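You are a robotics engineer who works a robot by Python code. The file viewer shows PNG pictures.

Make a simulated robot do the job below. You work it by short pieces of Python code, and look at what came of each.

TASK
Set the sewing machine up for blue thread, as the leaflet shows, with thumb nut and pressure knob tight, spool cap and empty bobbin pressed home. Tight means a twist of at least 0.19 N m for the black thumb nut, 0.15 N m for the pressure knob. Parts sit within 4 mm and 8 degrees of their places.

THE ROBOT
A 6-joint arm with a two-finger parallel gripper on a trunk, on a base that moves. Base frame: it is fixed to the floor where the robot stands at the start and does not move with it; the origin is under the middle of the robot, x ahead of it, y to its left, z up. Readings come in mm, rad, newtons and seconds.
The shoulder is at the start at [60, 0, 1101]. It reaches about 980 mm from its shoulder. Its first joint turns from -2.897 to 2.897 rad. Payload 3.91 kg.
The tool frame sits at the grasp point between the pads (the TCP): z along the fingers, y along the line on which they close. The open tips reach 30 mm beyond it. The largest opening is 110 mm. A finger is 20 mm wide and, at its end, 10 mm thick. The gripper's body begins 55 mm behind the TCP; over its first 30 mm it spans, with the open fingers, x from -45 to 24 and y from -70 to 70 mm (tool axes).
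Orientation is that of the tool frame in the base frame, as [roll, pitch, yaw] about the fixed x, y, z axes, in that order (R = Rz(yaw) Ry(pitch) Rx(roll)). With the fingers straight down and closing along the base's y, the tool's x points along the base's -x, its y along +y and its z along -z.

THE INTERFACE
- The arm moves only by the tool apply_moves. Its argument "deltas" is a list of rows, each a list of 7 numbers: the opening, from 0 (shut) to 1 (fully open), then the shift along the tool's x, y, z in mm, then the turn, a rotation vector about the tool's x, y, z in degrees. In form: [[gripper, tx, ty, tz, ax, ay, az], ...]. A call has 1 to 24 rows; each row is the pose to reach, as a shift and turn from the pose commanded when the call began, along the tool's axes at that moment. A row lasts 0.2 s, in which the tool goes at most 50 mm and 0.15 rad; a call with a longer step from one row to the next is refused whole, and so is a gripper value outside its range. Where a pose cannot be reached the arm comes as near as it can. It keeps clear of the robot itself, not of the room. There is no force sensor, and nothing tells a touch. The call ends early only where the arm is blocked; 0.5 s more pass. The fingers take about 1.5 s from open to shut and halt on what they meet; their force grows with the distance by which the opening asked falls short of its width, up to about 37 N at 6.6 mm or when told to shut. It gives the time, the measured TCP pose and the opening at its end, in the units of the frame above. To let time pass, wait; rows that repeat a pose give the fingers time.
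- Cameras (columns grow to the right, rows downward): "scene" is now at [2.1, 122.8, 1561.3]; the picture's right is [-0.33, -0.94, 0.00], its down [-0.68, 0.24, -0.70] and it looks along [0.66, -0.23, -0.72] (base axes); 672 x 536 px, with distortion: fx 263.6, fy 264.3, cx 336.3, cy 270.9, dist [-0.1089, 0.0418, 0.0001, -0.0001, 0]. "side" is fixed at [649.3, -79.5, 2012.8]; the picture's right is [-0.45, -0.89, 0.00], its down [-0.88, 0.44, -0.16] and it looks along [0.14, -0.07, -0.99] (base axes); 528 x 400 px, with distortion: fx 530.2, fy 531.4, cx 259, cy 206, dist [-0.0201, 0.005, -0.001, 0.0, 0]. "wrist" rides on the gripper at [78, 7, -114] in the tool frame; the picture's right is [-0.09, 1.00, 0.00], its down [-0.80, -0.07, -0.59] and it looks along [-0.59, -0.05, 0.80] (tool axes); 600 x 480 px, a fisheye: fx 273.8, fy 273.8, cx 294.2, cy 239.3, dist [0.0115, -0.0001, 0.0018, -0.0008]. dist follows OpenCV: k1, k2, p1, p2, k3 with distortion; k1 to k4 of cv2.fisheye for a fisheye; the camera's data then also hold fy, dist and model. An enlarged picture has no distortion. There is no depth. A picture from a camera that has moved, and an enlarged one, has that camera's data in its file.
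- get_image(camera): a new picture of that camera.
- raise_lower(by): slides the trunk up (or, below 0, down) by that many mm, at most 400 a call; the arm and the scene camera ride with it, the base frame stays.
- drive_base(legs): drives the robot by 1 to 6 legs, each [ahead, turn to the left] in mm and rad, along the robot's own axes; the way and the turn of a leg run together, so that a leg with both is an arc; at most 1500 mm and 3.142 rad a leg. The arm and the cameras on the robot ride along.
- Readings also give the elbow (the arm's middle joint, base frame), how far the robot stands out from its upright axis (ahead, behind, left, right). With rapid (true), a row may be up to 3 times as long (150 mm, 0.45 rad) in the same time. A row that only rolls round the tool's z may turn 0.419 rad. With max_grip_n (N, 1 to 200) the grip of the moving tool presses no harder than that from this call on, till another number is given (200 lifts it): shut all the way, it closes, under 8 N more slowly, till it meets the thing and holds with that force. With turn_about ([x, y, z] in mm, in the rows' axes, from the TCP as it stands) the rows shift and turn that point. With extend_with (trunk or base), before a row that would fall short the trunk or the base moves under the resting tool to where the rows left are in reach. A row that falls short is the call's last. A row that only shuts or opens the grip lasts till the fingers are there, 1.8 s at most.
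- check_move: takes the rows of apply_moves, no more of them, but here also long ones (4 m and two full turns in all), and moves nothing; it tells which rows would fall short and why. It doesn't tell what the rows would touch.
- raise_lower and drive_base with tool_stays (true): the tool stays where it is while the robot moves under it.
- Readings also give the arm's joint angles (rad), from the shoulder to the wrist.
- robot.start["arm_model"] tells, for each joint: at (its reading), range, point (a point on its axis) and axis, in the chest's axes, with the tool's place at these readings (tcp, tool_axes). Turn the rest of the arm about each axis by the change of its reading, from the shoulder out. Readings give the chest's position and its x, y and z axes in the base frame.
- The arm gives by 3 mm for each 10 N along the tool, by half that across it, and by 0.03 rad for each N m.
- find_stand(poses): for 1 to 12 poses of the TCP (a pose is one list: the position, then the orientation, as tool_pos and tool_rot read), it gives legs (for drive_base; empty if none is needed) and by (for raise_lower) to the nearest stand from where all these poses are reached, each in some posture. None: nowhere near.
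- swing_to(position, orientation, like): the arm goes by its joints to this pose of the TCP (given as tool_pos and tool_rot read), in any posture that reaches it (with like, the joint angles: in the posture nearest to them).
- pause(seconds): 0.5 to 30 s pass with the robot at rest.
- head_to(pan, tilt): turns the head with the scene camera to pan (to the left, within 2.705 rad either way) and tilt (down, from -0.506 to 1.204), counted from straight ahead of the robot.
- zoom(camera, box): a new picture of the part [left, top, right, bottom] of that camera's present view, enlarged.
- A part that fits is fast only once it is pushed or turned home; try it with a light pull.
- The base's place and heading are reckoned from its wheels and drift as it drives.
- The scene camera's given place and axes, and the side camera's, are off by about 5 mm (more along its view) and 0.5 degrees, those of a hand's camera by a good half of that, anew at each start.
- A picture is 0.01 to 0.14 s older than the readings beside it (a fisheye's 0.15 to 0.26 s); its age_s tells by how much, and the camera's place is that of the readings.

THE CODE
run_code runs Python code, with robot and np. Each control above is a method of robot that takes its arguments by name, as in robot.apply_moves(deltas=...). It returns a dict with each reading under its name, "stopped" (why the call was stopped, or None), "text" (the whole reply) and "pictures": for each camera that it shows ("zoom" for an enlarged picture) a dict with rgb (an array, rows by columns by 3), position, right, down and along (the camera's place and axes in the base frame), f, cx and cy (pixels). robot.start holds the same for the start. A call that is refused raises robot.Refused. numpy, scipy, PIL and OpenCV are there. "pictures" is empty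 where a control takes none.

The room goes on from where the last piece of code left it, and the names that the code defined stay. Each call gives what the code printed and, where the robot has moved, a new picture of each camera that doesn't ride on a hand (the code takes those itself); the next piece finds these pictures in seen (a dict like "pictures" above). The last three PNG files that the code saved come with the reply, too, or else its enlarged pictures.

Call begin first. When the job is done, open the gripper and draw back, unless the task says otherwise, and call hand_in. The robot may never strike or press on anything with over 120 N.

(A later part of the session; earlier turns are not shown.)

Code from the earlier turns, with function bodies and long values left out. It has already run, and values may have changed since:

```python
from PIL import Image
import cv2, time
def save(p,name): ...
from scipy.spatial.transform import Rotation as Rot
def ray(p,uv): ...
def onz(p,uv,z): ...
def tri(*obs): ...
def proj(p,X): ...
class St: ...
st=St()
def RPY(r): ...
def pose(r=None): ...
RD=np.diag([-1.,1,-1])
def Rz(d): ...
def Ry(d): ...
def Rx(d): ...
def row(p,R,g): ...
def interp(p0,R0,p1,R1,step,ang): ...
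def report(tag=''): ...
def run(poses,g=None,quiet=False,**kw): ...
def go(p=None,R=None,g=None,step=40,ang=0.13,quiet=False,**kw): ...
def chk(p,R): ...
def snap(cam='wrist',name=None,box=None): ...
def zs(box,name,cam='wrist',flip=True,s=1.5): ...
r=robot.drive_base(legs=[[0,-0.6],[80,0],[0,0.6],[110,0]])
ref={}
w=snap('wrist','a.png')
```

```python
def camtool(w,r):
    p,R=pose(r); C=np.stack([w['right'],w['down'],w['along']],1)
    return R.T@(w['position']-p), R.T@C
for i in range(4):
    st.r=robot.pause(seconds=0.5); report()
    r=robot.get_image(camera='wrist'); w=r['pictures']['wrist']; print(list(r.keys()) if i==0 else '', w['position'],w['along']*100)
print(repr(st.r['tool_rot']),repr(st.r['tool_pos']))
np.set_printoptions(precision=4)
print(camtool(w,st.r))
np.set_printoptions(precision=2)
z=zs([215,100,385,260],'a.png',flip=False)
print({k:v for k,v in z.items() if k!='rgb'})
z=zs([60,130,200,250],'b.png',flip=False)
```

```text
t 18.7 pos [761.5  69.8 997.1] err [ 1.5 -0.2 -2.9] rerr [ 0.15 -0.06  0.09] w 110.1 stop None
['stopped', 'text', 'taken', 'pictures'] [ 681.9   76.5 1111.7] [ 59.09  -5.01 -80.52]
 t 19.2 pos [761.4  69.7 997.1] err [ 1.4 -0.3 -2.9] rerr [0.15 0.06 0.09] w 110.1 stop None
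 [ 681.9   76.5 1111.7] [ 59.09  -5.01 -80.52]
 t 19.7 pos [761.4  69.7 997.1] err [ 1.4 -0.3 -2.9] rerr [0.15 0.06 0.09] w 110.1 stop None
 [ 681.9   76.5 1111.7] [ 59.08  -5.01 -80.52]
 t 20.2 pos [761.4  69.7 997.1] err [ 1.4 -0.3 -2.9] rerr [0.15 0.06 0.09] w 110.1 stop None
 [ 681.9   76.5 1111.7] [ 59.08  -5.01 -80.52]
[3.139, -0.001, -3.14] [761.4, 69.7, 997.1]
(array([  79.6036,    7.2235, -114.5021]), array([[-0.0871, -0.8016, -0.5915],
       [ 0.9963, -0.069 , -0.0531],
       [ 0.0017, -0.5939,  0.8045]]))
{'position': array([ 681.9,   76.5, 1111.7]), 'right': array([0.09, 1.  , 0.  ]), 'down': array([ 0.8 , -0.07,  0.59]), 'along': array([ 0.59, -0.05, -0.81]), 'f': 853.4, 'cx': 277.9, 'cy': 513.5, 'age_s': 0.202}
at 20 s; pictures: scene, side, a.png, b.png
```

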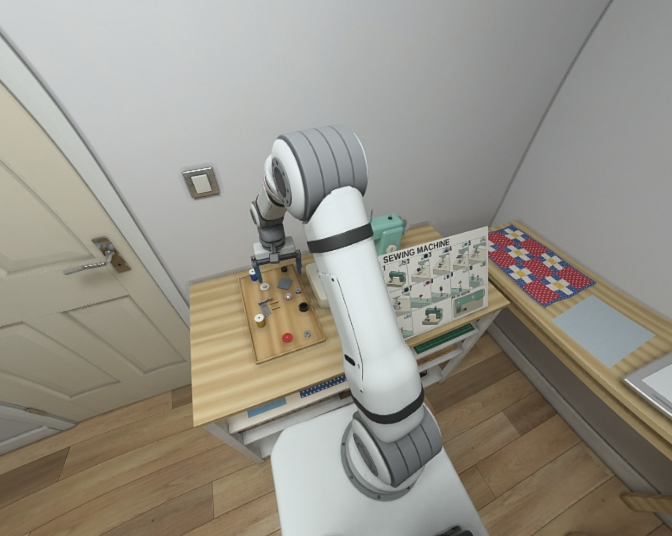

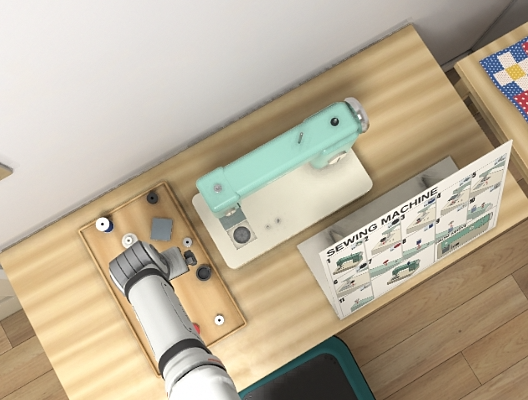

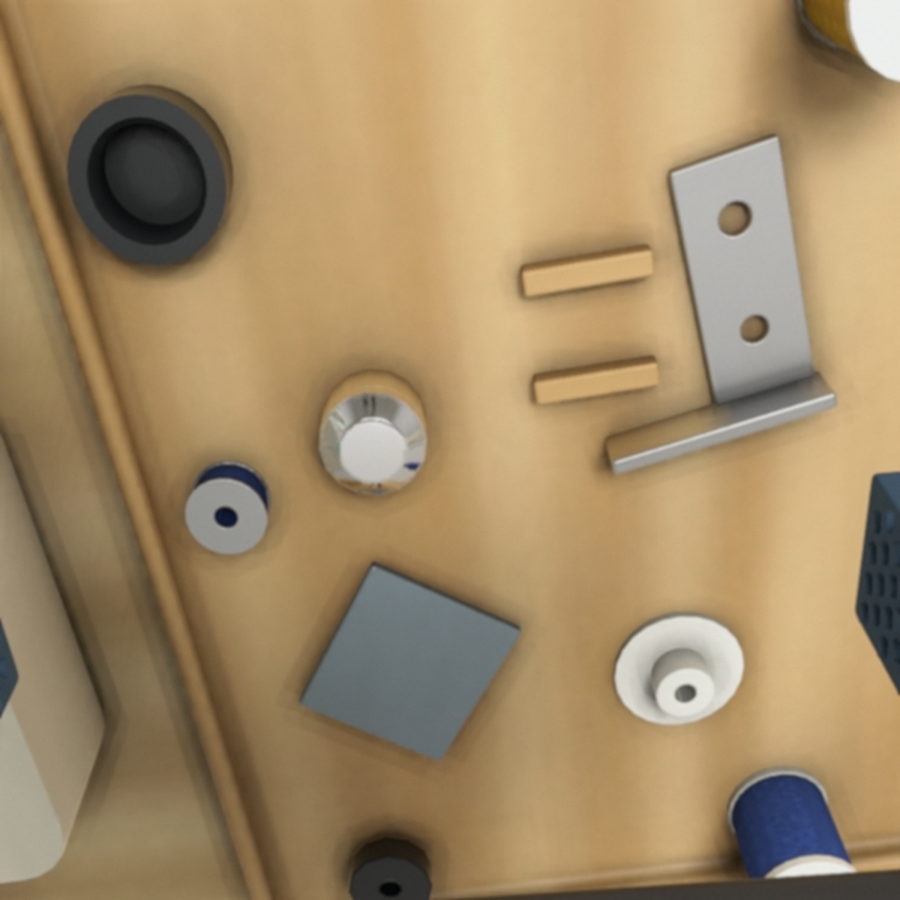

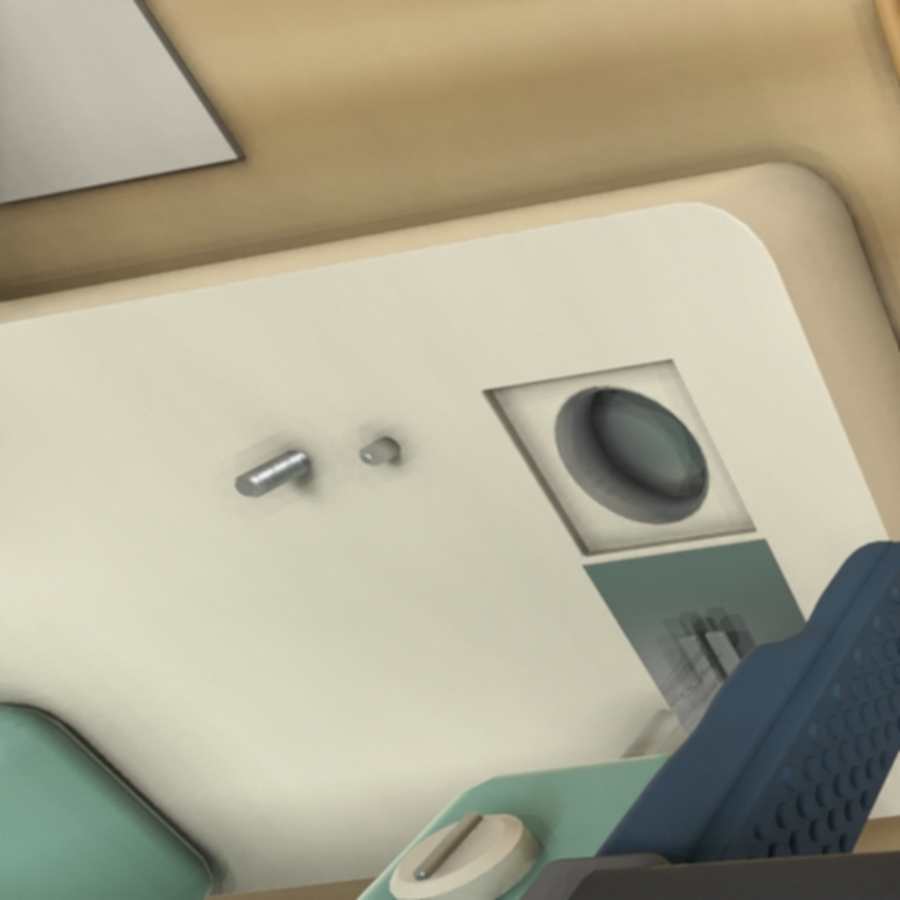

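```python
views=[]
def zat(X,half=50,cam='wrist',w=None):
    w=w or snap(cam)
    uv=proj(w,X)[0]; H,W=w['rgb'].shape[:2]
    u=min(max(uv[0],half),W-half); v=min(max(uv[1],half),H-half)
    return snap(cam,None,[u-half,v-half,u+half,v+half])
def view(tag,targets,half=50):
    st.r=robot.pause(seconds=0.5)
    w=snap('wrist'); v=dict(tag=tag,r={k:x for k,x in st.r.items() if k!='pictures'},w=w,cp=st.p.copy(),cR=st.R.copy(),z={})
    for n,X in targets.items(): v['z'][n]=zat(X,half,w=w)
    views.append(v)
    t,C=camtool(w,st.r); print(tag,'err',pose()[0]-st.p,'cam',t,np.degrees(Rot.from_matrix(C).as_euler('xyz')),'cmdcam',st.R.T@(w['position']-st.p))
    return v
w=snap('wrist')
G={'bob':onz(w,(255,186),818),'cap':onz(w,(351,222),820),'guide':onz(w,(360,141),808),'cover':onz(w,(293,217),810)}
print(G)
T={'A':(G['bob']+G['cover'])/2,'B':G['cap'],'C':G['guide']}
view('v0',T)
for i,(p,R) in enumerate([([840,60,940],RD),([850,120,930],Rz(50)@RD),([830,90,940],Rz(-45)@RD),([780,80,920],Ry(-25)@RD),([830,110,1050],Rz(-90)@RD)]):
    go(p,R,quiet=True); view('v%d'%(i+1),T)
def mont(ims,name,cols=3,size=None):
    ims=[cv2.resize(i,size,interpolation=cv2.INTER_AREA) if size else i for i in ims]
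    while len(ims)%cols: ims.append(np.zeros_like(ims[0]))
    Image.fromarray(np.vstack([np.hstack(ims[i:i+cols]) for i in range(0,len(ims),cols)])).save(name)
mont([v['w']['rgb'] for v in views],'a.png')
mont([v['z'][k]['rgb'] for k in 'ABC' for v in views],'b.png',6,(300,300))
```

```text
{'bob': array([815.28,  18.66, 818.  ]), 'cap': array([874.74, 133.32, 820.  ]), 'guide': array([771.99, 144.6 , 808.  ]), 'cover': array([867.44,  59.24, 810.  ])}
v0 err [ 1.4 -0.3 -2.9] cam [  79.6     7.22 -114.5 ] [-36.43  -0.1   95.  ] cmdcam [  78.1    6.5 -111.7]
v1 err [-1.4 -2.  -3.2] cam [  77.17    8.62 -115.86] [-36.39  -0.06  95.07] cmdcam [  78.7    6.2 -112.6]
v2 err [-0.5 -0.3 -2.4] cam [  76.41    6.92 -115.52] [-36.48   0.09  95.03] cmdcam [  76.39    7.18 -113.5 ]
v3 err [ 0.7  0.7 -2.1] cam [  79.01    5.56 -115.09] [-36.49  -0.03  95.  ] cmdcam [  79.13    6.86 -112.9 ]
v4 err [ 1.  -0.8 -0.9] cam [  78.82    9.41 -112.72] [-36.59  -0.07  95.07] cmdcam [  77.81    7.9  -111.87]
v5 err [ 2.3  1.2 -1.8] cam [  77.89    6.43 -114.54] [-36.46   0.02  95.  ] cmdcam [  79.     8.7 -112.8]
at 34 s; pictures: scene, side, a.png, b.png
```

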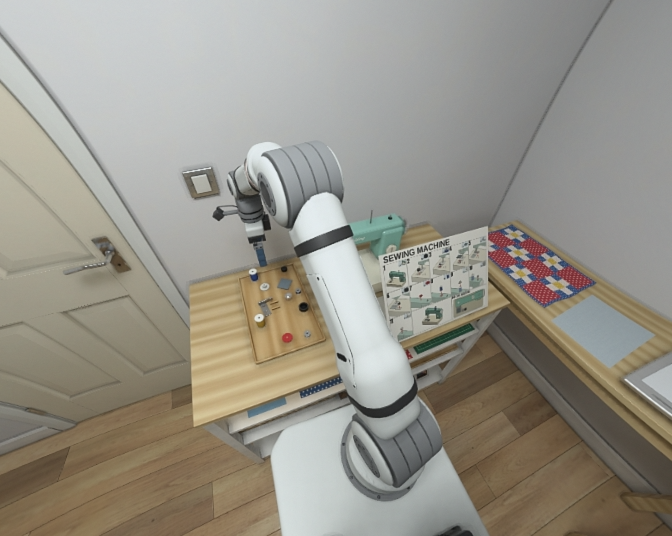

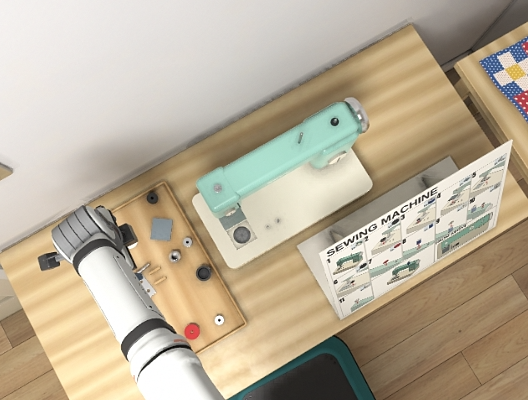

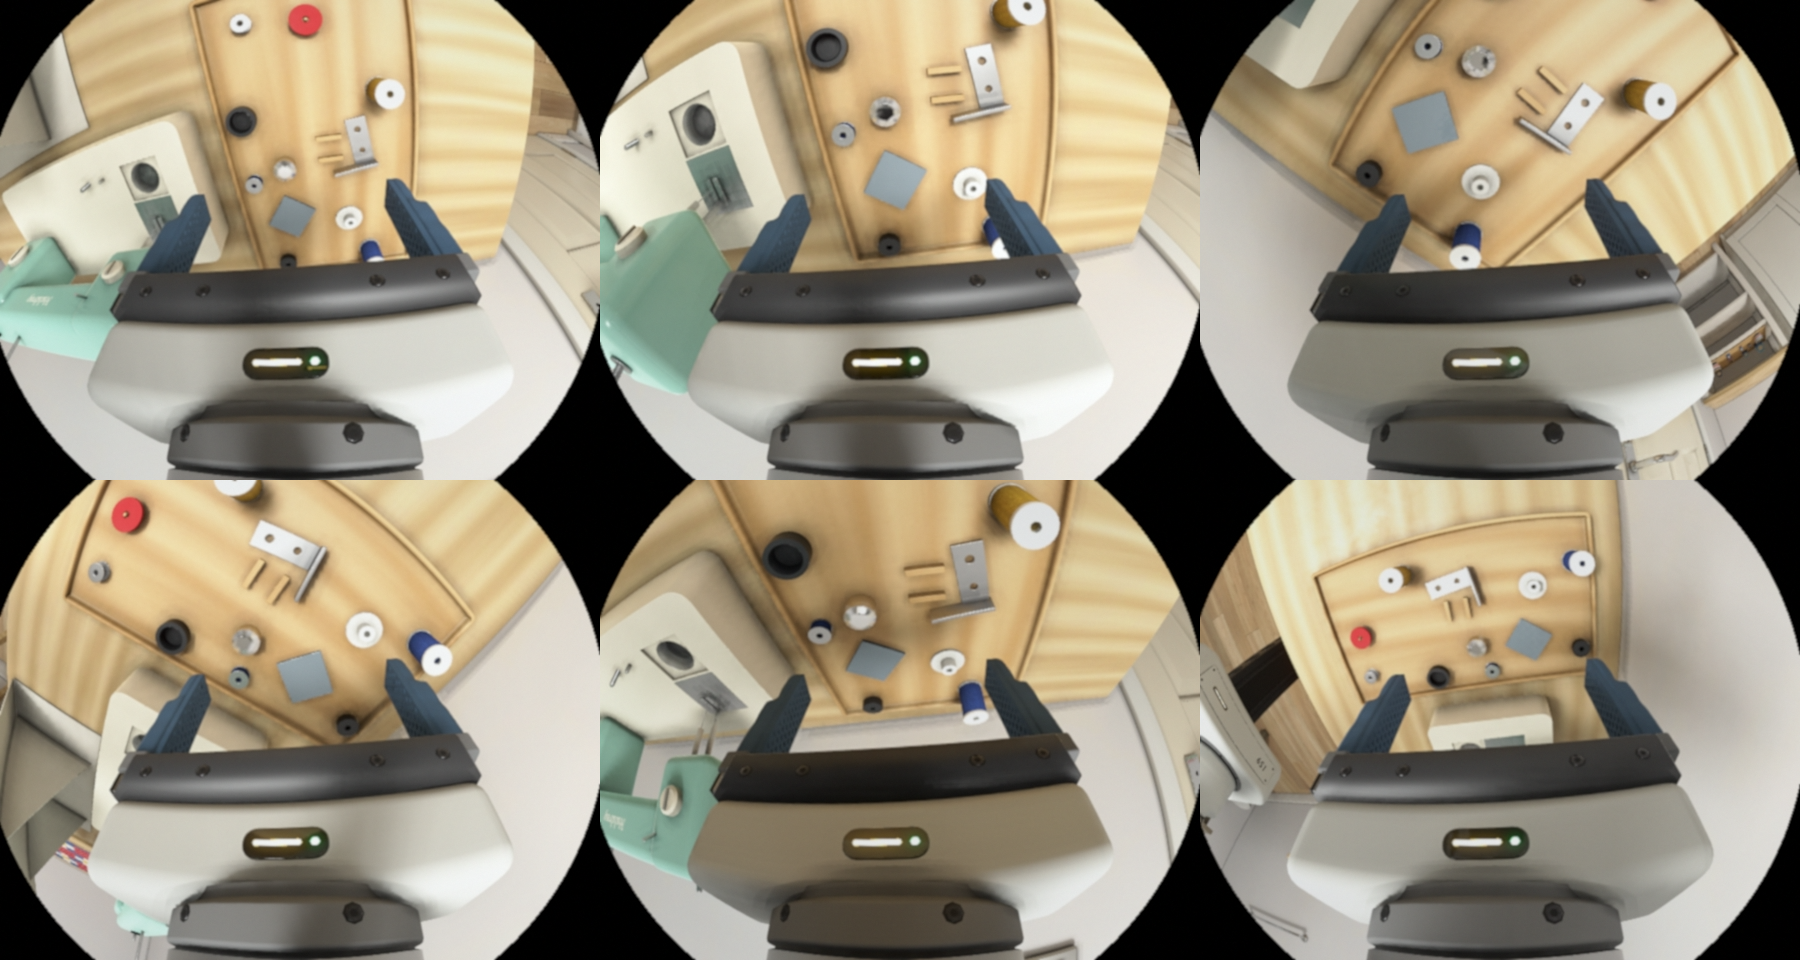

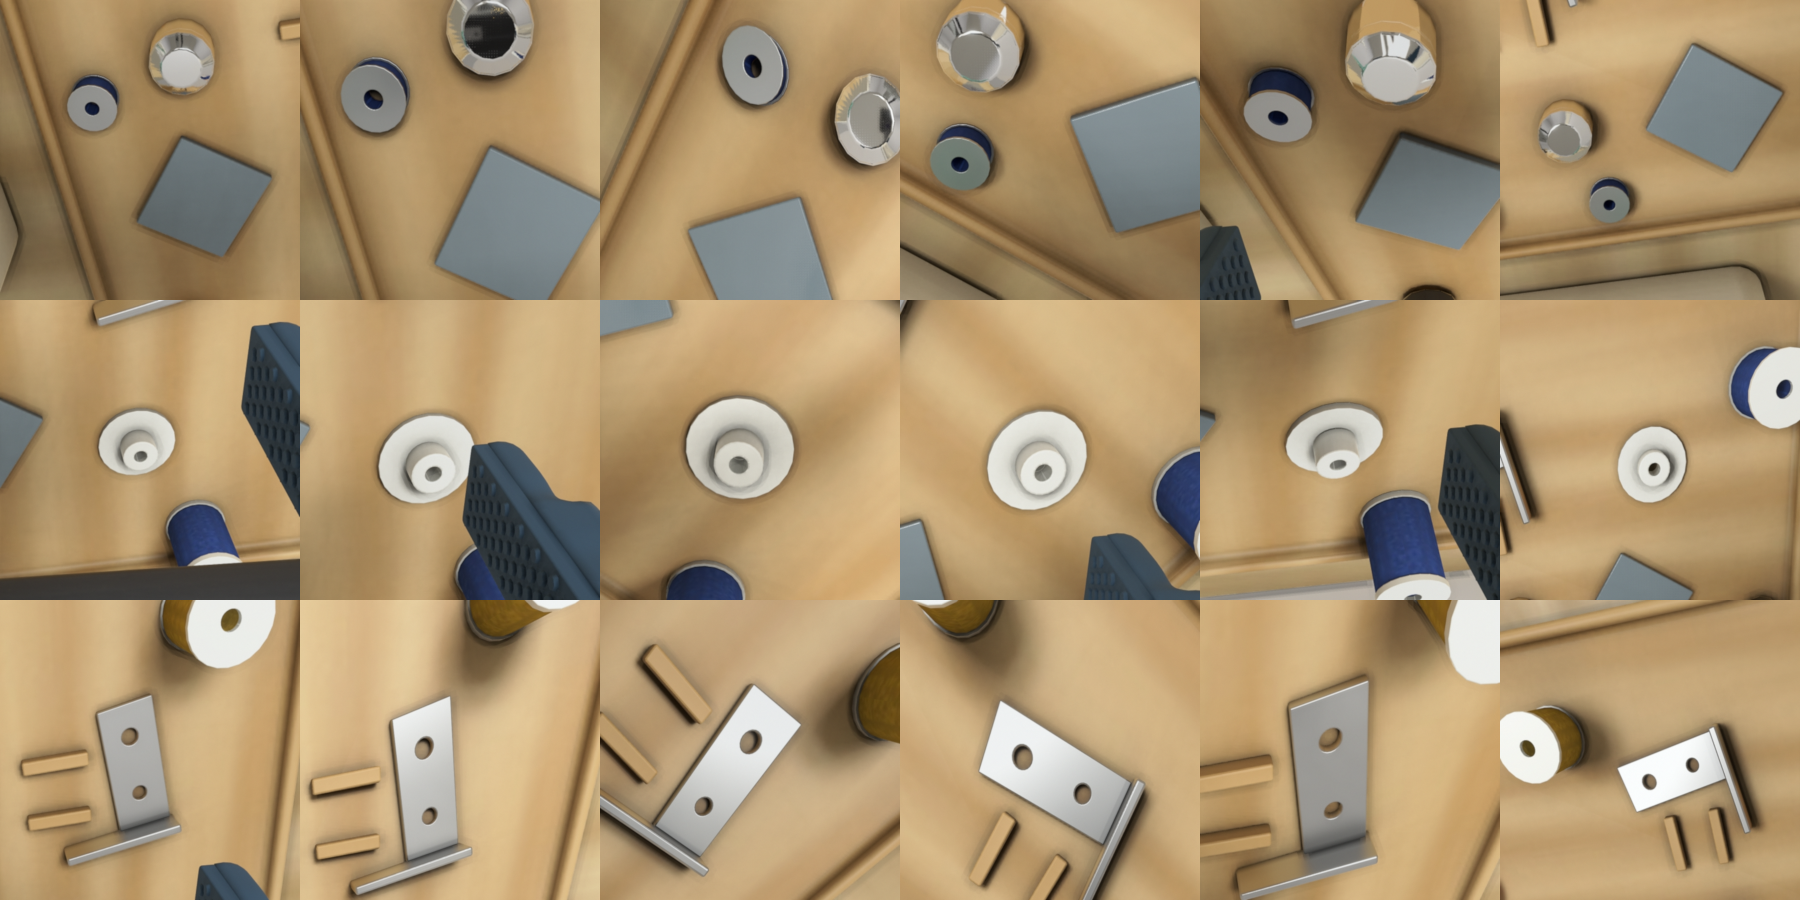

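```python
from scipy.ndimage import map_coordinates, gaussian_filter
from scipy.optimize import least_squares
def smooth(p,s=1.0):
    k='_sm%g'%s
    if k not in p: p[k]=np.stack([gaussian_filter(p['rgb'][...,c].astype(float),s) for c in range(3)],-1)
    return p[k]
def edges(p,uv,nrm,d,s=1.0,sign=0):
    im=smooth(p,s); t=np.arange(-d-1,d+1.01,0.25)
    P=uv[:,None,:]+t[None,:,None]*nrm[:,None,:]
    V=np.stack([map_coordinates(im[...,c],[P[...,1],P[...,0]],order=1,mode='nearest') for c in range(3)],-1)
    dV=V[:,8:]-V[:,:-8]; tt=t[4:-4]
    g=np.linalg.norm(dV,axis=-1) if sign==0 else np.maximum(sign*dV.sum(-1),0)/1.7
    i=g.argmax(1); out=[];
    for k in range(len(uv)):
        a=max(i[k]-6,0); b=min(i[k]+7,g.shape[1]); wv=np.maximum(g[k,a:b]-0.7*g[k,i[k]],0)+1e-9
        out.append((wv*tt[a:b]).sum()/wv.sum())
    out=np.array(out)
    return uv+out[:,None]*nrm,g.max(1),out
def hole(p,c,r0,sign=0):
    c=np.array(c,float); a=np.linspace(0,2*np.pi,48,endpoint=False); n=np.stack([np.cos(a),np.sin(a)],1)
    E,g,o=edges(p,c+r0*n,n,r0*0.55,sign=sign)
    def f(x):
        q=(E-x[:2])@np.array([[x[2],x[3]],[x[3],x[4]]]); return (np.linalg.norm(q,axis=1)-1)*r0
    s=least_squares(f,[c[0],c[1],1/r0,0,1/r0],loss='cauchy',f_scale=0.3)
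    return s.x[:2],np.median(abs(s.fun))
clk={'bob':('A',[(92,108),(373,99),(753,66),(960,164),(1278,117),(1609,205)],[14,19,19,17,17,11]),
'cap':('B',[(140,456),(433,474),(738,465),(1043,473),(1338,464),(1654,469)],[12,16,18,17,13,12]),
'g1':('C',[(129,736),(424,748),(751,741),(1022,757),(1330,740),(1649,782)],[17,21,22,23,24,15]),
'g2':('C',[(139,792),(429,816),(703,806),(1083,793),(1333,810),(1692,765)],[15,17,18,19,18,14])}
obs=[]
for n,(k,L,rr) in clk.items():
    for i,(uv,r0) in enumerate(zip(L,rr)):
        c=np.array([uv[0]%300,uv[1]%300])*2+0.5
        c2,e=hole(views[i]['z'][k],c,r0,sign=1)
        obs.append((n,i,k,c2)); print(n,i,c2-c,round(e,2),end=' | ')
    print()
for n in clk: print(n,*tri(*[(views[i]['z'][k],c) for m,i,k,c in obs if m==n]))
def corr(p,x):
    q=dict(p); C=np.stack([p['right'],p['down'],p['along']],1)
    q['position']=p['position']+C@x[:3]; C2=C@Rot.from_rotvec(np.radians(x[3:6])).as_matrix()
    q['right'],q['down'],q['along']=C2.T; return q
names=list(clk)
X0=np.array([tri(*[(views[i]['z'][k],c) for m,i,k,c in obs if m==n])[0] for n in names])
def f(x):
    X=x[6:].reshape(-1,3); return np.concatenate([(proj(corr(views[i]['z'][k],x[:6]),X[names.index(n)])[0]-c) for n,i,k,c in obs]+[x[:3]/3*0.5,x[3:6]/0.3*0.5])
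s=least_squares(f,np.r_[np.zeros(6),X0.ravel()]); print(s.x[:6],s.x[6:].reshape(-1,3)); print(s.fun[:-6].reshape(4,12))
```

```text
bob 0 [-0.65  0.28] 0.04 | bob 1 [0.09 0.02] 0.04 | bob 2 [-1.21 -0.42] 0.03 | bob 3 [-1.16  0.13] 0.05 | bob 4 [-0.78  1.01] 0.02 | bob 5 [-0.09 -0.95] 0.03 | 
cap 0 [0.29 0.08] 0.04 | cap 1 [-0.22 -0.81] 0.04 | cap 2 [ 0.14 -0.82] 0.05 | cap 3 [-0.4 -1.3] 0.04 | cap 4 [-0.81  0.79] 0.08 | cap 5 [-0.18 -0.08] 0.03 | 
g1 0 [0.38 0.19] 0.08 | g1 1 [-0.66 -1.11] 0.1 | g1 2 [-1.3   0.94] 0.06 | g1 3 [ 0.  -0.7] 0.06 | g1 4 [-0.27 -1.25] 0.17 | g1 5 [-0.1  -1.16] 0.04 | 
g2 0 [ 0.25 -0.12] 0.08 | g2 1 [ 0.2  -0.88] 0.08 | g2 2 [ 0.52 -0.41] 0.07 | g2 3 [-1.75  0.33] 0.08 | g2 4 [-0.48 -0.98] 0.08 | g2 5 [ 0.12 -0.75] 0.03 | 
bob [819.15  16.2  813.27] [1.56 0.28 0.36 0.99 1.57 1.82]
cap [880.98 133.6  815.76] [1.59 0.55 0.34 0.87 1.1  1.74]
g1 [759.93 141.6  806.76] [1.51 0.44 0.3  0.8  1.06 1.99]
g2 [785.22 147.77 806.44] [1.49 0.37 0.31 0.78 1.   1.86]
[ 1.94  1.2  -4.61 -0.26 -0.5  -0.26] [[818.41  15.28 816.65]
 [880.83 133.39 818.61]
 [758.94 141.7  808.95]
 [784.44 147.8  808.62]]
[[ 1.51  2.4   0.39 -1.81  2.62  0.72  5.25  0.07 -7.53  1.17 -2.82 -1.21]
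 [ 1.95  3.48 -2.54 -3.19  2.87 -0.98  4.05  1.23 -4.73  0.74 -1.76 -2.31]
 [ 2.83  1.81 -1.53 -0.65  4.29  0.04  3.81  1.35 -5.76 -0.52 -2.98 -2.34]
 [ 2.28  1.87 -1.65 -1.39  3.23 -0.12  3.13  1.28 -5.03 -0.22 -2.52 -2.33]]
at 34 s; pictures: none, as the robot has not moved
```

```python
AM=robot.start['arm_model']
def fk(r):
    q=np.array(r['joint angles']); Tm=np.eye(4)
    for i in range(7):
        a=np.array(AM['axis'][i]); 
        if np.linalg.norm(a)<0.5: continue
        a=a/np.linalg.norm(a); R=Rot.from_rotvec(a*(q[i]-AM['at'][i])).as_matrix(); pt=np.array(AM['point'][i])
        M=np.eye(4); M[:3,:3]=R; M[:3,3]=pt-R@pt; Tm=Tm@M
    p=Tm[:3,:3]@np.array(AM['tcp'])+Tm[:3,3]; R=Tm[:3,:3]@np.array(AM['tool_axes']).T
    C=np.array(r['chest axes']).T
    return np.array(r['chest position'])+C@p, C@R
t0=np.array([78,7,-114.]); C0=Rot.from_euler('xyz',[-36.48,0,95.02],degrees=True).as_matrix()
def withpose(p,pos,R,t=t0,C=C0):
    q=dict(p); q['position']=pos+R@t; q['right'],q['down'],q['along']=(R@C).T; return q
def campose(w):
    C=np.stack([w['right'],w['down'],w['along']],1); R=Rot.from_matrix(C@C0.T).as_matrix(); return w['position']-R@t0,R
src={'cam':lambda v:campose(v['w']),'tool':lambda v:pose(v['r']),'fk':lambda v:fk(v['r']),'cmd':lambda v:(v['cp'],v['cR'])}
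for v in views: print(v['tag'],*[ (k,src[k](v)[0]-v['cp']) for k in ('cam','tool','fk')])
for sn,sf in src.items():
    PS=[sf(v) for v in views]
    def f(x):
        X=x[6:].reshape(-1,3); return np.concatenate([(proj(corr(withpose(views[i]['z'][k],*PS[i]),x[:6]),X[names.index(n)])[0]-c) for n,i,k,c in obs]+[x[:3]/3*0.5,x[3:6]/0.3*0.5])
    s=least_squares(f,np.r_[np.zeros(6),X0.ravel()]); print(sn,s.x[:6],s.x[6:9],np.sqrt(np.mean(s.fun[:-6]**2))); print(s.fun[:-6].reshape(4,12).mean(0))
```

```text
v0 ('cam', array([-0.31, -0.24, -2.46])) ('tool', array([ 1.4, -0.3, -2.9])) ('fk', array([ 0.03, -2.44, -3.35]))
v1 ('cam', array([-0.77, -0.54, -1.46])) ('tool', array([-1.4, -2. , -3.2])) ('fk', array([-0.97, -2.07, -2.84]))
v2 ('cam', array([ 0.48,  0.99, -0.88])) ('tool', array([-0.5, -0.3, -2.4])) ('fk', array([-0.48, -1.1 , -1.8 ]))
v3 ('cam', array([-1.04,  0.36, -0.99])) ('tool', array([ 0.7,  0.7, -2.1])) ('fk', array([-0.27, -1.3 , -1.9 ]))
v4 ('cam', array([ 0.91,  1.39, -2.17])) ('tool', array([ 1. , -0.8, -0.9])) ('fk', array([ 0.19, -1.67, -2.59]))
v5 ('cam', array([ 1.8 ,  1.12, -1.29])) ('tool', array([ 2.3,  1.2, -1.8])) ('fk', array([ 1.53, -0.43, -2.43]))
cam [ 1.92  1.19 -4.61 -0.26 -0.49 -0.26] [818.42  15.28 816.65] 2.783988430036251
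[ 2.13  2.37 -1.28 -1.76  3.23 -0.08  4.05  0.99 -5.78  0.29 -2.52 -2.03]
tool [ 0.56  5.55 -4.06  0.21 -0.41  0.1 ] [819.28  14.55 819.34] 2.0005486332853044
[-1.75 -2.14  3.64  0.32 -2.19  0.89 -1.78  0.07  1.17 -0.6   1.04  1.67]
fk [ 1.07 -0.73 -1.93 -0.48 -0.23 -0.66] [819.09  13.53 815.33] 0.822456991336155
[ 0.47  0.89 -1.71 -0.41  0.59 -0.16  0.27  0.36  0.57  0.07 -0.33 -0.76]
cmd [ 0.29  1.39 -1.58  0.06 -0.24  0.04] [818.79  15.26 816.99] 2.554234976769501
[-1.06  2.84 -4.45 -4.14  1.84  1.54 -0.61  2.04  2.48 -0.02  1.57 -2.68]
at 34 s; pictures: none, as the robot has not moved
```

```python
cal=np.array([1.07,-0.73,-1.93,-0.48,-0.23,-0.66])
def ortho(R): return Rot.from_matrix(R).as_matrix()
_fk=fk
def fk(r=None):
    p,R=_fk(r or st.r); return p,ortho(R)
def fix(p,x=None):
    x=cal if x is None else x
    q=corr(withpose(p,*p['fk']),x)
    for k in ('position','right','down','along'): p[k]=q[k]
    return p
allpics=[]
def snap(cam='wrist',name=None,box=None):
    if box is None: p=robot.get_image(camera=cam)['pictures'][cam]
    else: p=robot.zoom(camera=cam,box=[int(round(b)) for b in box])['pictures']['zoom']
    p=dict(p)
    if cam=='wrist':
        p['fk']=fk(); p['raw']={k:p[k] for k in ('position','right','down','along')}; p['rd']={k:x for k,x in st.r.items() if k!='pictures'}; fix(p)
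    if name: save(p,name)
    return p
for v in views:
    for p in [v['w']]+list(v['z'].values()):
        p['raw']={k:p[k] for k in ('position','right','down','along')}; p['fk']=fk(v['r']); p['rd']=v['r']; fix(p)
def settle():
    st.r=robot.pause(seconds=0.5)
def view(tag,targets,half=50):
    settle()
    w=snap('wrist'); v=dict(tag=tag,r=w['rd'],w=w,cp=st.p.copy(),cR=st.R.copy(),z={})
    for n,X in targets.items(): v['z'][n]=zat(X,half,w=w)
    views.append(v); print(tag,len(views)-1,'fk-cmd',fk()[0]-st.p)
    return v
def report(tag=''):
    p,R=fk()
    print(tag,'t',st.r['t'],'fk',p,'err',p-st.p,'rerr',np.degrees(Rot.from_matrix(R@st.R.T).as_rotvec()),'w',st.r['width'],'j6',st.r['joint angles'][6])
well=tri((views[0]['w'],(145,177)),(views[1]['w'],(99,124)),(views[4]['w'],(75,174)));print(well)
stud=tri((views[0]['w'],(83,190)),(views[1]['w'],(27,147)));print(stud)
T={'W':well[0],'S':well[0]+[0,-62,5]}
go([760,40,1050],Rz(-45)@RD,quiet=True)
go([730,-50,1000],Ry(-15)@RD,quiet=True)
n0=len(views)
for i,(p,R) in enumerate([([750,-100,950],Ry(-15)@RD),([740,-70,920],Rz(-30)@Ry(-25)@RD),([740,-90,1000],Rz(-10)@RD)]):
    go(p,R,quiet=True); view('m%d'%(i+1),T)
mont([v['w']['rgb'] for v in views[n0:]],'a.png')
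mont([v['z'][k]['rgb'] for k in 'WS' for v in views[n0:]],'b.png',3)
```

```text
(array([ 775.47, -104.15,  851.1 ]), array([0.36, 0.34, 0.25]))
(array([ 768.33, -186.69,  872.41]), array([0.42, 0.42]))
m1 6 fk-cmd [-0.3  -3.49 -2.05]
m2 7 fk-cmd [ 0.28 -1.19 -1.98]
m3 8 fk-cmd [ 1.34 -0.76 -1.74]
at 43 s; pictures: scene, side, a.png, b.png
```

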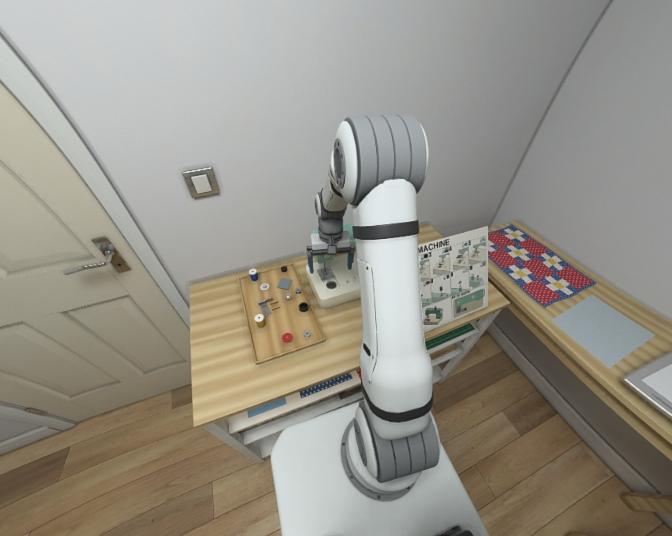

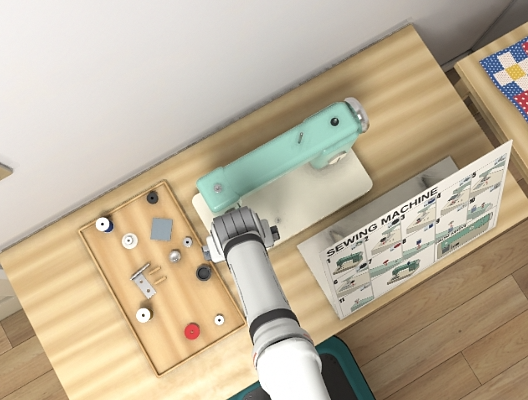

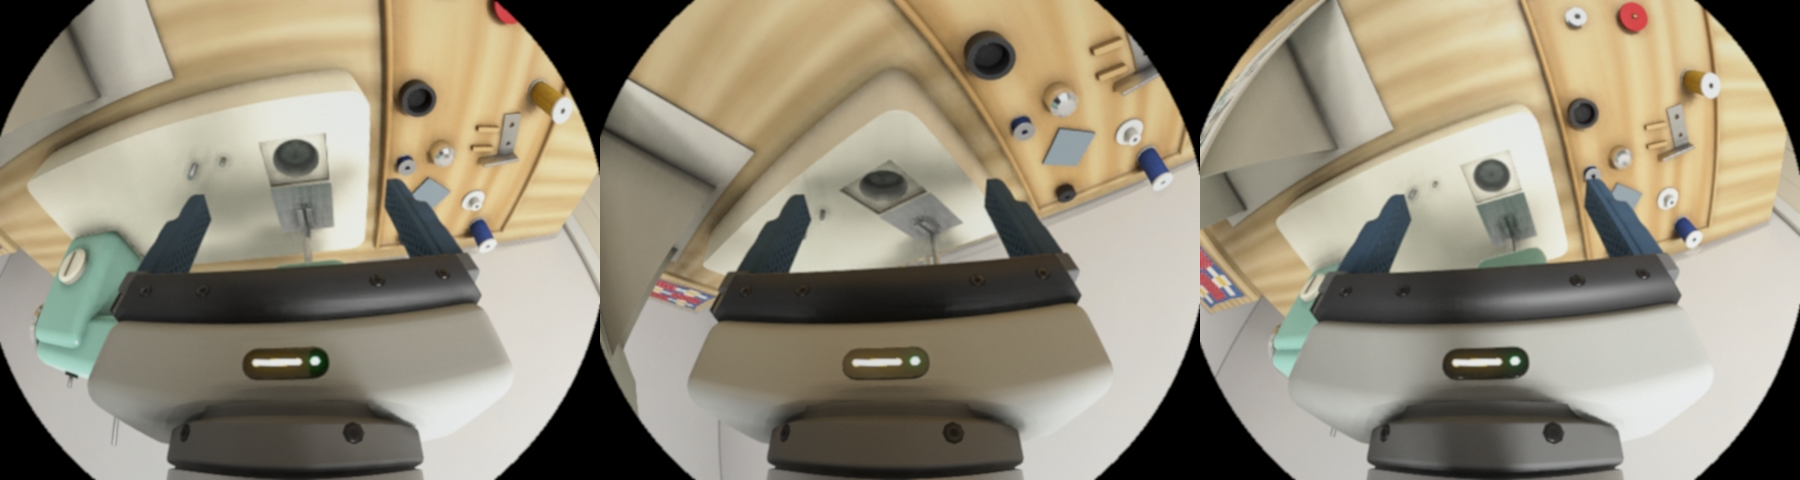

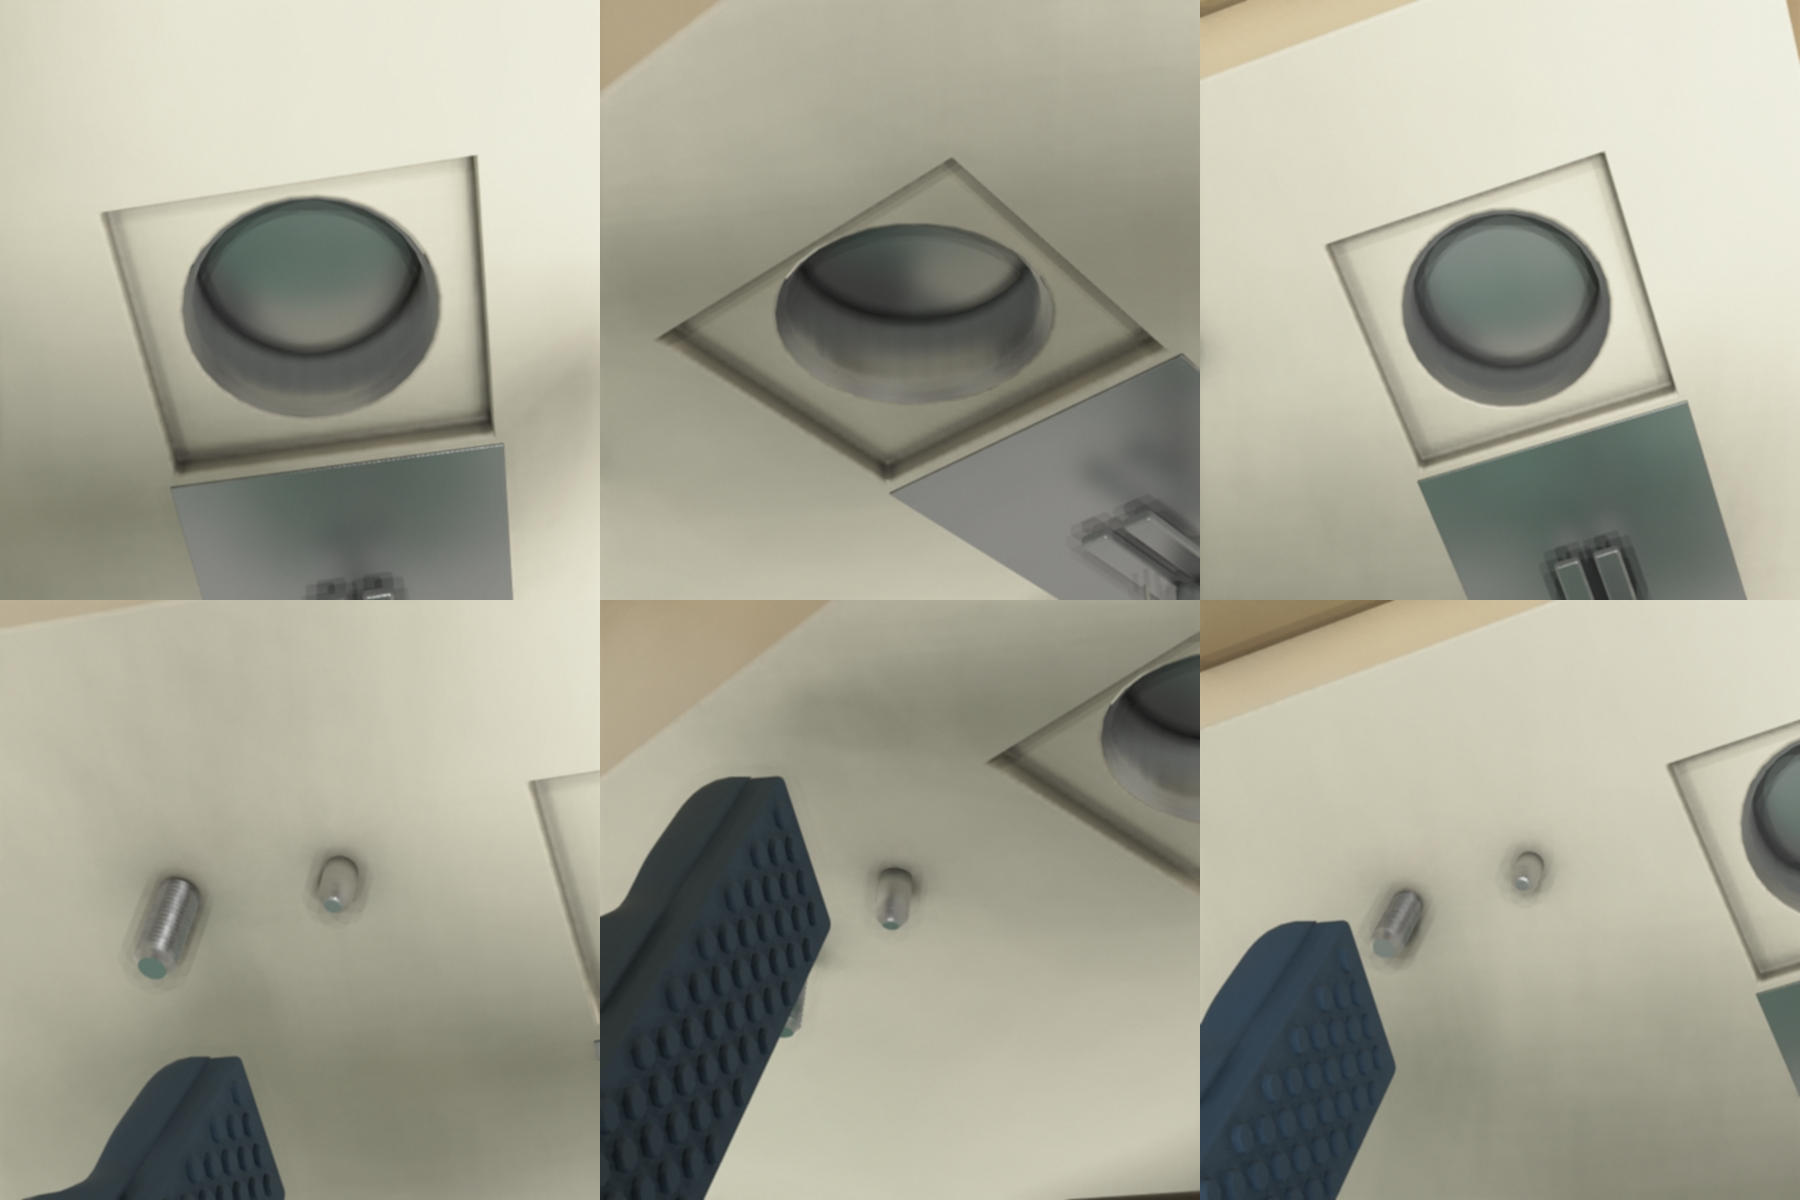

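```python
def circ(c,r,a,R=np.eye(3)):
    return np.array(c)+r*(np.cos(a)[:,None]*R[:,0]+np.sin(a)[:,None]*R[:,1])
def nrmls(p,X,dX):
    uv=proj(p,X); t=proj(p,X+dX*0.01)-uv; t/=np.linalg.norm(t,axis=1)[:,None]; return uv,np.stack([t[:,1],-t[:,0]],1)
def circ_uv(p,c,r,a,R=np.eye(3)):
    X=circ(c,r,a,R); uv,n=nrmls(p,X,circ([0,0,0],1,a+np.pi/2,R))
    s=np.sign(((uv-proj(p,c))*n).sum(1)); return uv,n*s[:,None]
def fitcirc(pics,c0,r0,fixz=False,fixr=False,ds=(10,5,3),arc=None,sign=0,gmin=5,R=np.eye(3),verbose=True):
    # arc: (centre deg rel. to the direction toward the camera, half-width deg)
    x=np.r_[np.array(c0,float),r0]; free=[0,1]+([] if fixz else [2])+([] if fixr else [3])
    for d in ds:
        data=[]
        for p in pics:
            v=R.T@(p['position']-x[:3]); a0=np.arctan2(v[1],v[0])
            if arc is None: a=np.linspace(0,2*np.pi,90,endpoint=False)
            else: a=np.concatenate([a0+np.radians(A[0]+np.linspace(-A[1],A[1],max(6,int(A[1]/2)))) for A in (arc if isinstance(arc,list) else [arc])])
            uv,n=circ_uv(p,x[:3],x[3],a,R); E,g,o=edges(p,uv,n,d,sign=sign)
            H,W=p['rgb'].shape[:2]; m=(g>gmin)&(E[:,0]>3)&(E[:,0]<W-4)&(E[:,1]>3)&(E[:,1]<H-4)
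            data.append((p,a[m],E[m],n[m]))
        def f(y,split=False):
            z=x.copy(); z[free]=y
            L=[((proj(p,circ(z[:3],z[3],a,R))-E)*n).sum(1) for p,a,E,n in data if len(a)]
            return L if split else np.concatenate(L)
        s=least_squares(f,x[free],loss='cauchy',f_scale=max(0.5,d/5),x_scale=1.0); x[free]=s.x
    if verbose: print('circ',x[:3],'d',round(2*x[3],2),'res',np.array([np.median(abs(r)) for r in f(s.x,True)]),'n',[len(d[1]) for d in data])
    return x[:3],x[3]
def ov(p,circs=(),pts=(),lines=(),scale=1):
    im=cv2.resize(p['rgb'],None,fx=scale,fy=scale,interpolation=cv2.INTER_CUBIC) if scale!=1 else p['rgb'].copy()
    im=np.ascontiguousarray(im); S=lambda uv:np.round(((uv+0.5)*scale-0.5)*16).astype(np.int32)
    cols=[(255,0,0),(0,255,0),(0,160,255),(255,0,255),(255,255,0),(0,255,255)]
    for i,cr in enumerate(circs):
        uv=proj(p,circ(cr[0],cr[1],np.linspace(0,2*np.pi,48,endpoint=False),*(cr[2:])))
        for q in S(uv): cv2.circle(im,tuple(map(int,q)),14,cols[i%6],-1,cv2.LINE_AA,4)
    for X in pts: cv2.circle(im,tuple(map(int,S(proj(p,X)[0]))),32,(255,0,255),-1,cv2.LINE_AA,4)
    for L in lines: cv2.polylines(im,[S(proj(p,L))],False,(255,0,0),1,cv2.LINE_AA,4)
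    return im
W=[views[i]['z']['W'] for i in (6,7,8)]; Sx=[views[i]['z']['S'] for i in (6,7,8)]
cw,rw=fitcirc(W,tri((W[0],(311,306)),(W[1],(315,313)),(W[2],(307,307)))[0],17,ds=(15,8,4))
cb,rb=fitcirc(W,cw-[0,0,14],17,arc=(180,60),ds=(20,8,4))
rec=[]
for L in [[(101,213),(57,339),(125,245)],[(477,155),(352,157),(405,152)],[(496,435),(563,348),(476,391)],[(175,477),(288,483),(220,469)]]:
    X,e=tri(*zip(W,L)); print(X,e); rec.append(X)
rec=np.array(rec); print(rec.mean(0),np.linalg.norm(np.roll(rec,-1,0)-rec,axis=1))
npl=[]
for L in [[(171,488),(290,493),(217,481)],[(504,444),(583,354),(488,401)]]:
    X,e=tri(*zip(W,L)); print('needleplate',X,e); npl.append(X)
print('pin top',*tri(*zip(Sx,[(333,306),(291,325),(322,286)])))
print('stud top',*tri((Sx[0],(152,368)),(Sx[2],(185,348)),(Sx[1],(186,431))))
mont([ov(p,[(cw,rw),(cb,rb)],rec) for p in W],'a.png')
```

```text
circ [ 773.93 -102.51  852.24] d 38.18 res [0.52 4.26 0.44] n [90, 85, 90]
circ [ 774.31 -104.41  838.97] d 32.14 res [0.85 2.97 0.97] n [30, 30, 30]
[ 752.37 -129.24  857.43] [0.63 0.8  0.19]
[748.76 -78.4  856.71] [0.66 0.8  0.15]
[794.95 -75.04 857.27] [0.15 0.37 0.24]
[ 799.44 -126.03  857.06] [0.51 0.72 0.35]
[ 773.88 -102.18  857.12] [50.97 46.31 51.19 47.19]
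needleplate [ 801.52 -127.14  857.4 ] [0.45 0.68 0.24]
needleplate [797.53 -73.45 857.06] [0.58 0.65 0.14]
pin top [ 764.53 -160.15  866.29] [0.6  0.66 0.07]
stud top [ 766.62 -185.82  875.28] [0.88 0.39 1.16]
at 43 s; pictures: a.png
```

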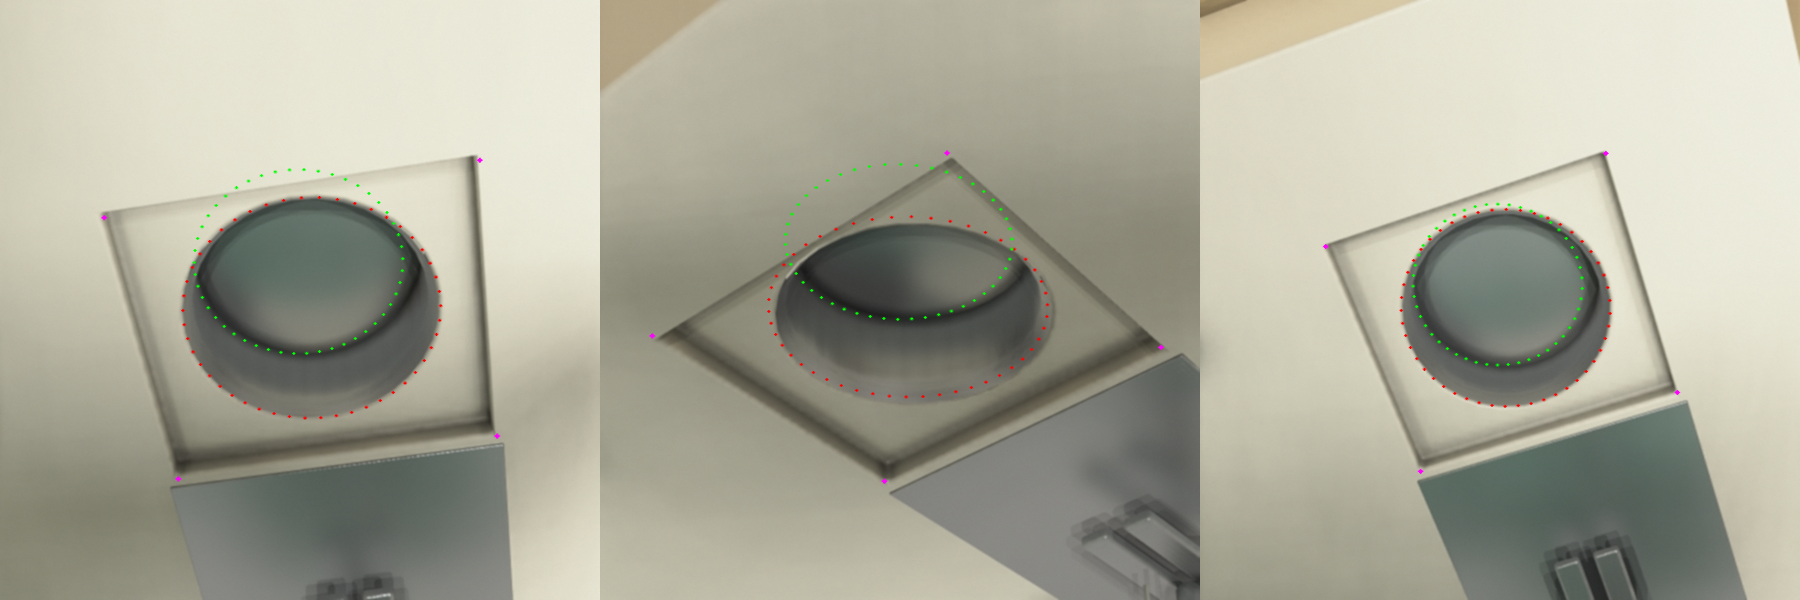

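```python
def rough(L): return tri(*[(views[i]['w'],uv) for i,uv in L])[0]
PT={'bob':np.array([819.09,13.53,815.33]),
'cap':rough([(0,(351,222)),(1,(373,188)),(2,(280,187)),(3,(367,153))]),
'yel':rough([(0,(390,94)),(2,(461,101)),(4,(436,46)),(5,(190,100))]),
'blu':rough([(2,(265,258)),(3,(437,180)),(4,(376,238)),(5,(382,83))]),
'emp':rough([(0,(240,23)),(3,(98,92)),(5,(172,196))]),
'red':rough([(0,(306,20)),(3,(126,34)),(5,(161,157))]),
'nut':rough([(1,(290,246)),(2,(168,175)),(3,(348,246)),(5,(382,168))]),
'case':rough([(0,(240,122)),(1,(226,47)),(3,(172,158)),(4,(186,76)),(5,(238,198))]),
'knob':rough([(0,(285,171)),(1,(284,112)),(2,(277,60)),(3,(245,162))]),
'cover':rough([(0,(293,217)),(1,(295,180)),(2,(226,121)),(3,(305,197))]),
'guide':rough([(0,(359,141)),(1,(385,75)),(2,(375,114)),(3,(283,65))]),
'well':cw}
for k in PT: print(k,PT[k])
def visible(w,X):
    uv=proj(w,X)[0]; c=np.array(X)-w['position']
    if c@w['along']<50: return False
    u,v=uv
    if not(110<u<490 and 35<v<245): return False
    if v>175 and not(225<u<368): return False
    return True
def view2(tag,half=40):
    settle(); w=snap('wrist')
    v=dict(tag=tag,r=w['rd'],w=w,cp=st.p.copy(),cR=st.R.copy(),z={})
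    for n,X in PT.items():
        if visible(w,X): v['z'][n]=zat(X,50,w=w)
    views.append(v); print(tag,len(views)-1,'fk-cmd',fk()[0]-st.p,list(v['z']))
go([720,20,1000],RD,quiet=True)
n1=len(views)
for i,(p,R) in enumerate([([740,30,900],Ry(-20)@RD),([690,60,900],RD),([680,70,890],Rz(60)@RD),([680,70,900],Rz(-60)@Ry(-15)@RD),([770,70,890],Rz(-70)@Ry(-25)@RD),([800,40,900],Rz(-15)@Ry(-20)@RD)]):
    go(p,R,quiet=True); view2('c%d'%i)
mont([v['w']['rgb'] for v in views[n1:]],'a.png')
```

```text
bob [819.09  13.53 815.33]
cap [880.58 131.85 813.63]
yel [712.44 162.56 846.15]
blu [932.78 163.71 845.25]
emp [630.78  21.41 809.05]
red [635.73  88.2  815.05]
nut [946.82  43.89 813.6 ]
case [739.16   9.17 813.07]
knob [801.07  51.86 817.99]
cover [870.48  55.61 807.72]
guide [772.34 140.45 807.42]
well [ 773.93 -102.51  852.24]
c0 9 fk-cmd [ 0.48 -0.59 -0.77] ['bob', 'case', 'knob', 'cover', 'guide']
c1 10 fk-cmd [ 0.24 -1.5  -3.22] ['emp', 'red', 'case']
c2 11 fk-cmd [ 0.99 -1.89 -2.22] ['emp', 'red', 'case']
c3 12 fk-cmd [ 0.81 -0.12 -0.89] ['yel', 'emp', 'red', 'case', 'guide']
c4 13 fk-cmd [-1.08 -0.36 -1.15] ['bob', 'cap', 'emp', 'case', 'knob', 'cover', 'guide']
c5 14 fk-cmd [ 0.09  0.63 -0.91] ['bob', 'nut', 'case', 'knob', 'cover', 'guide']
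at 58 s; pictures: scene, side, a.png
```

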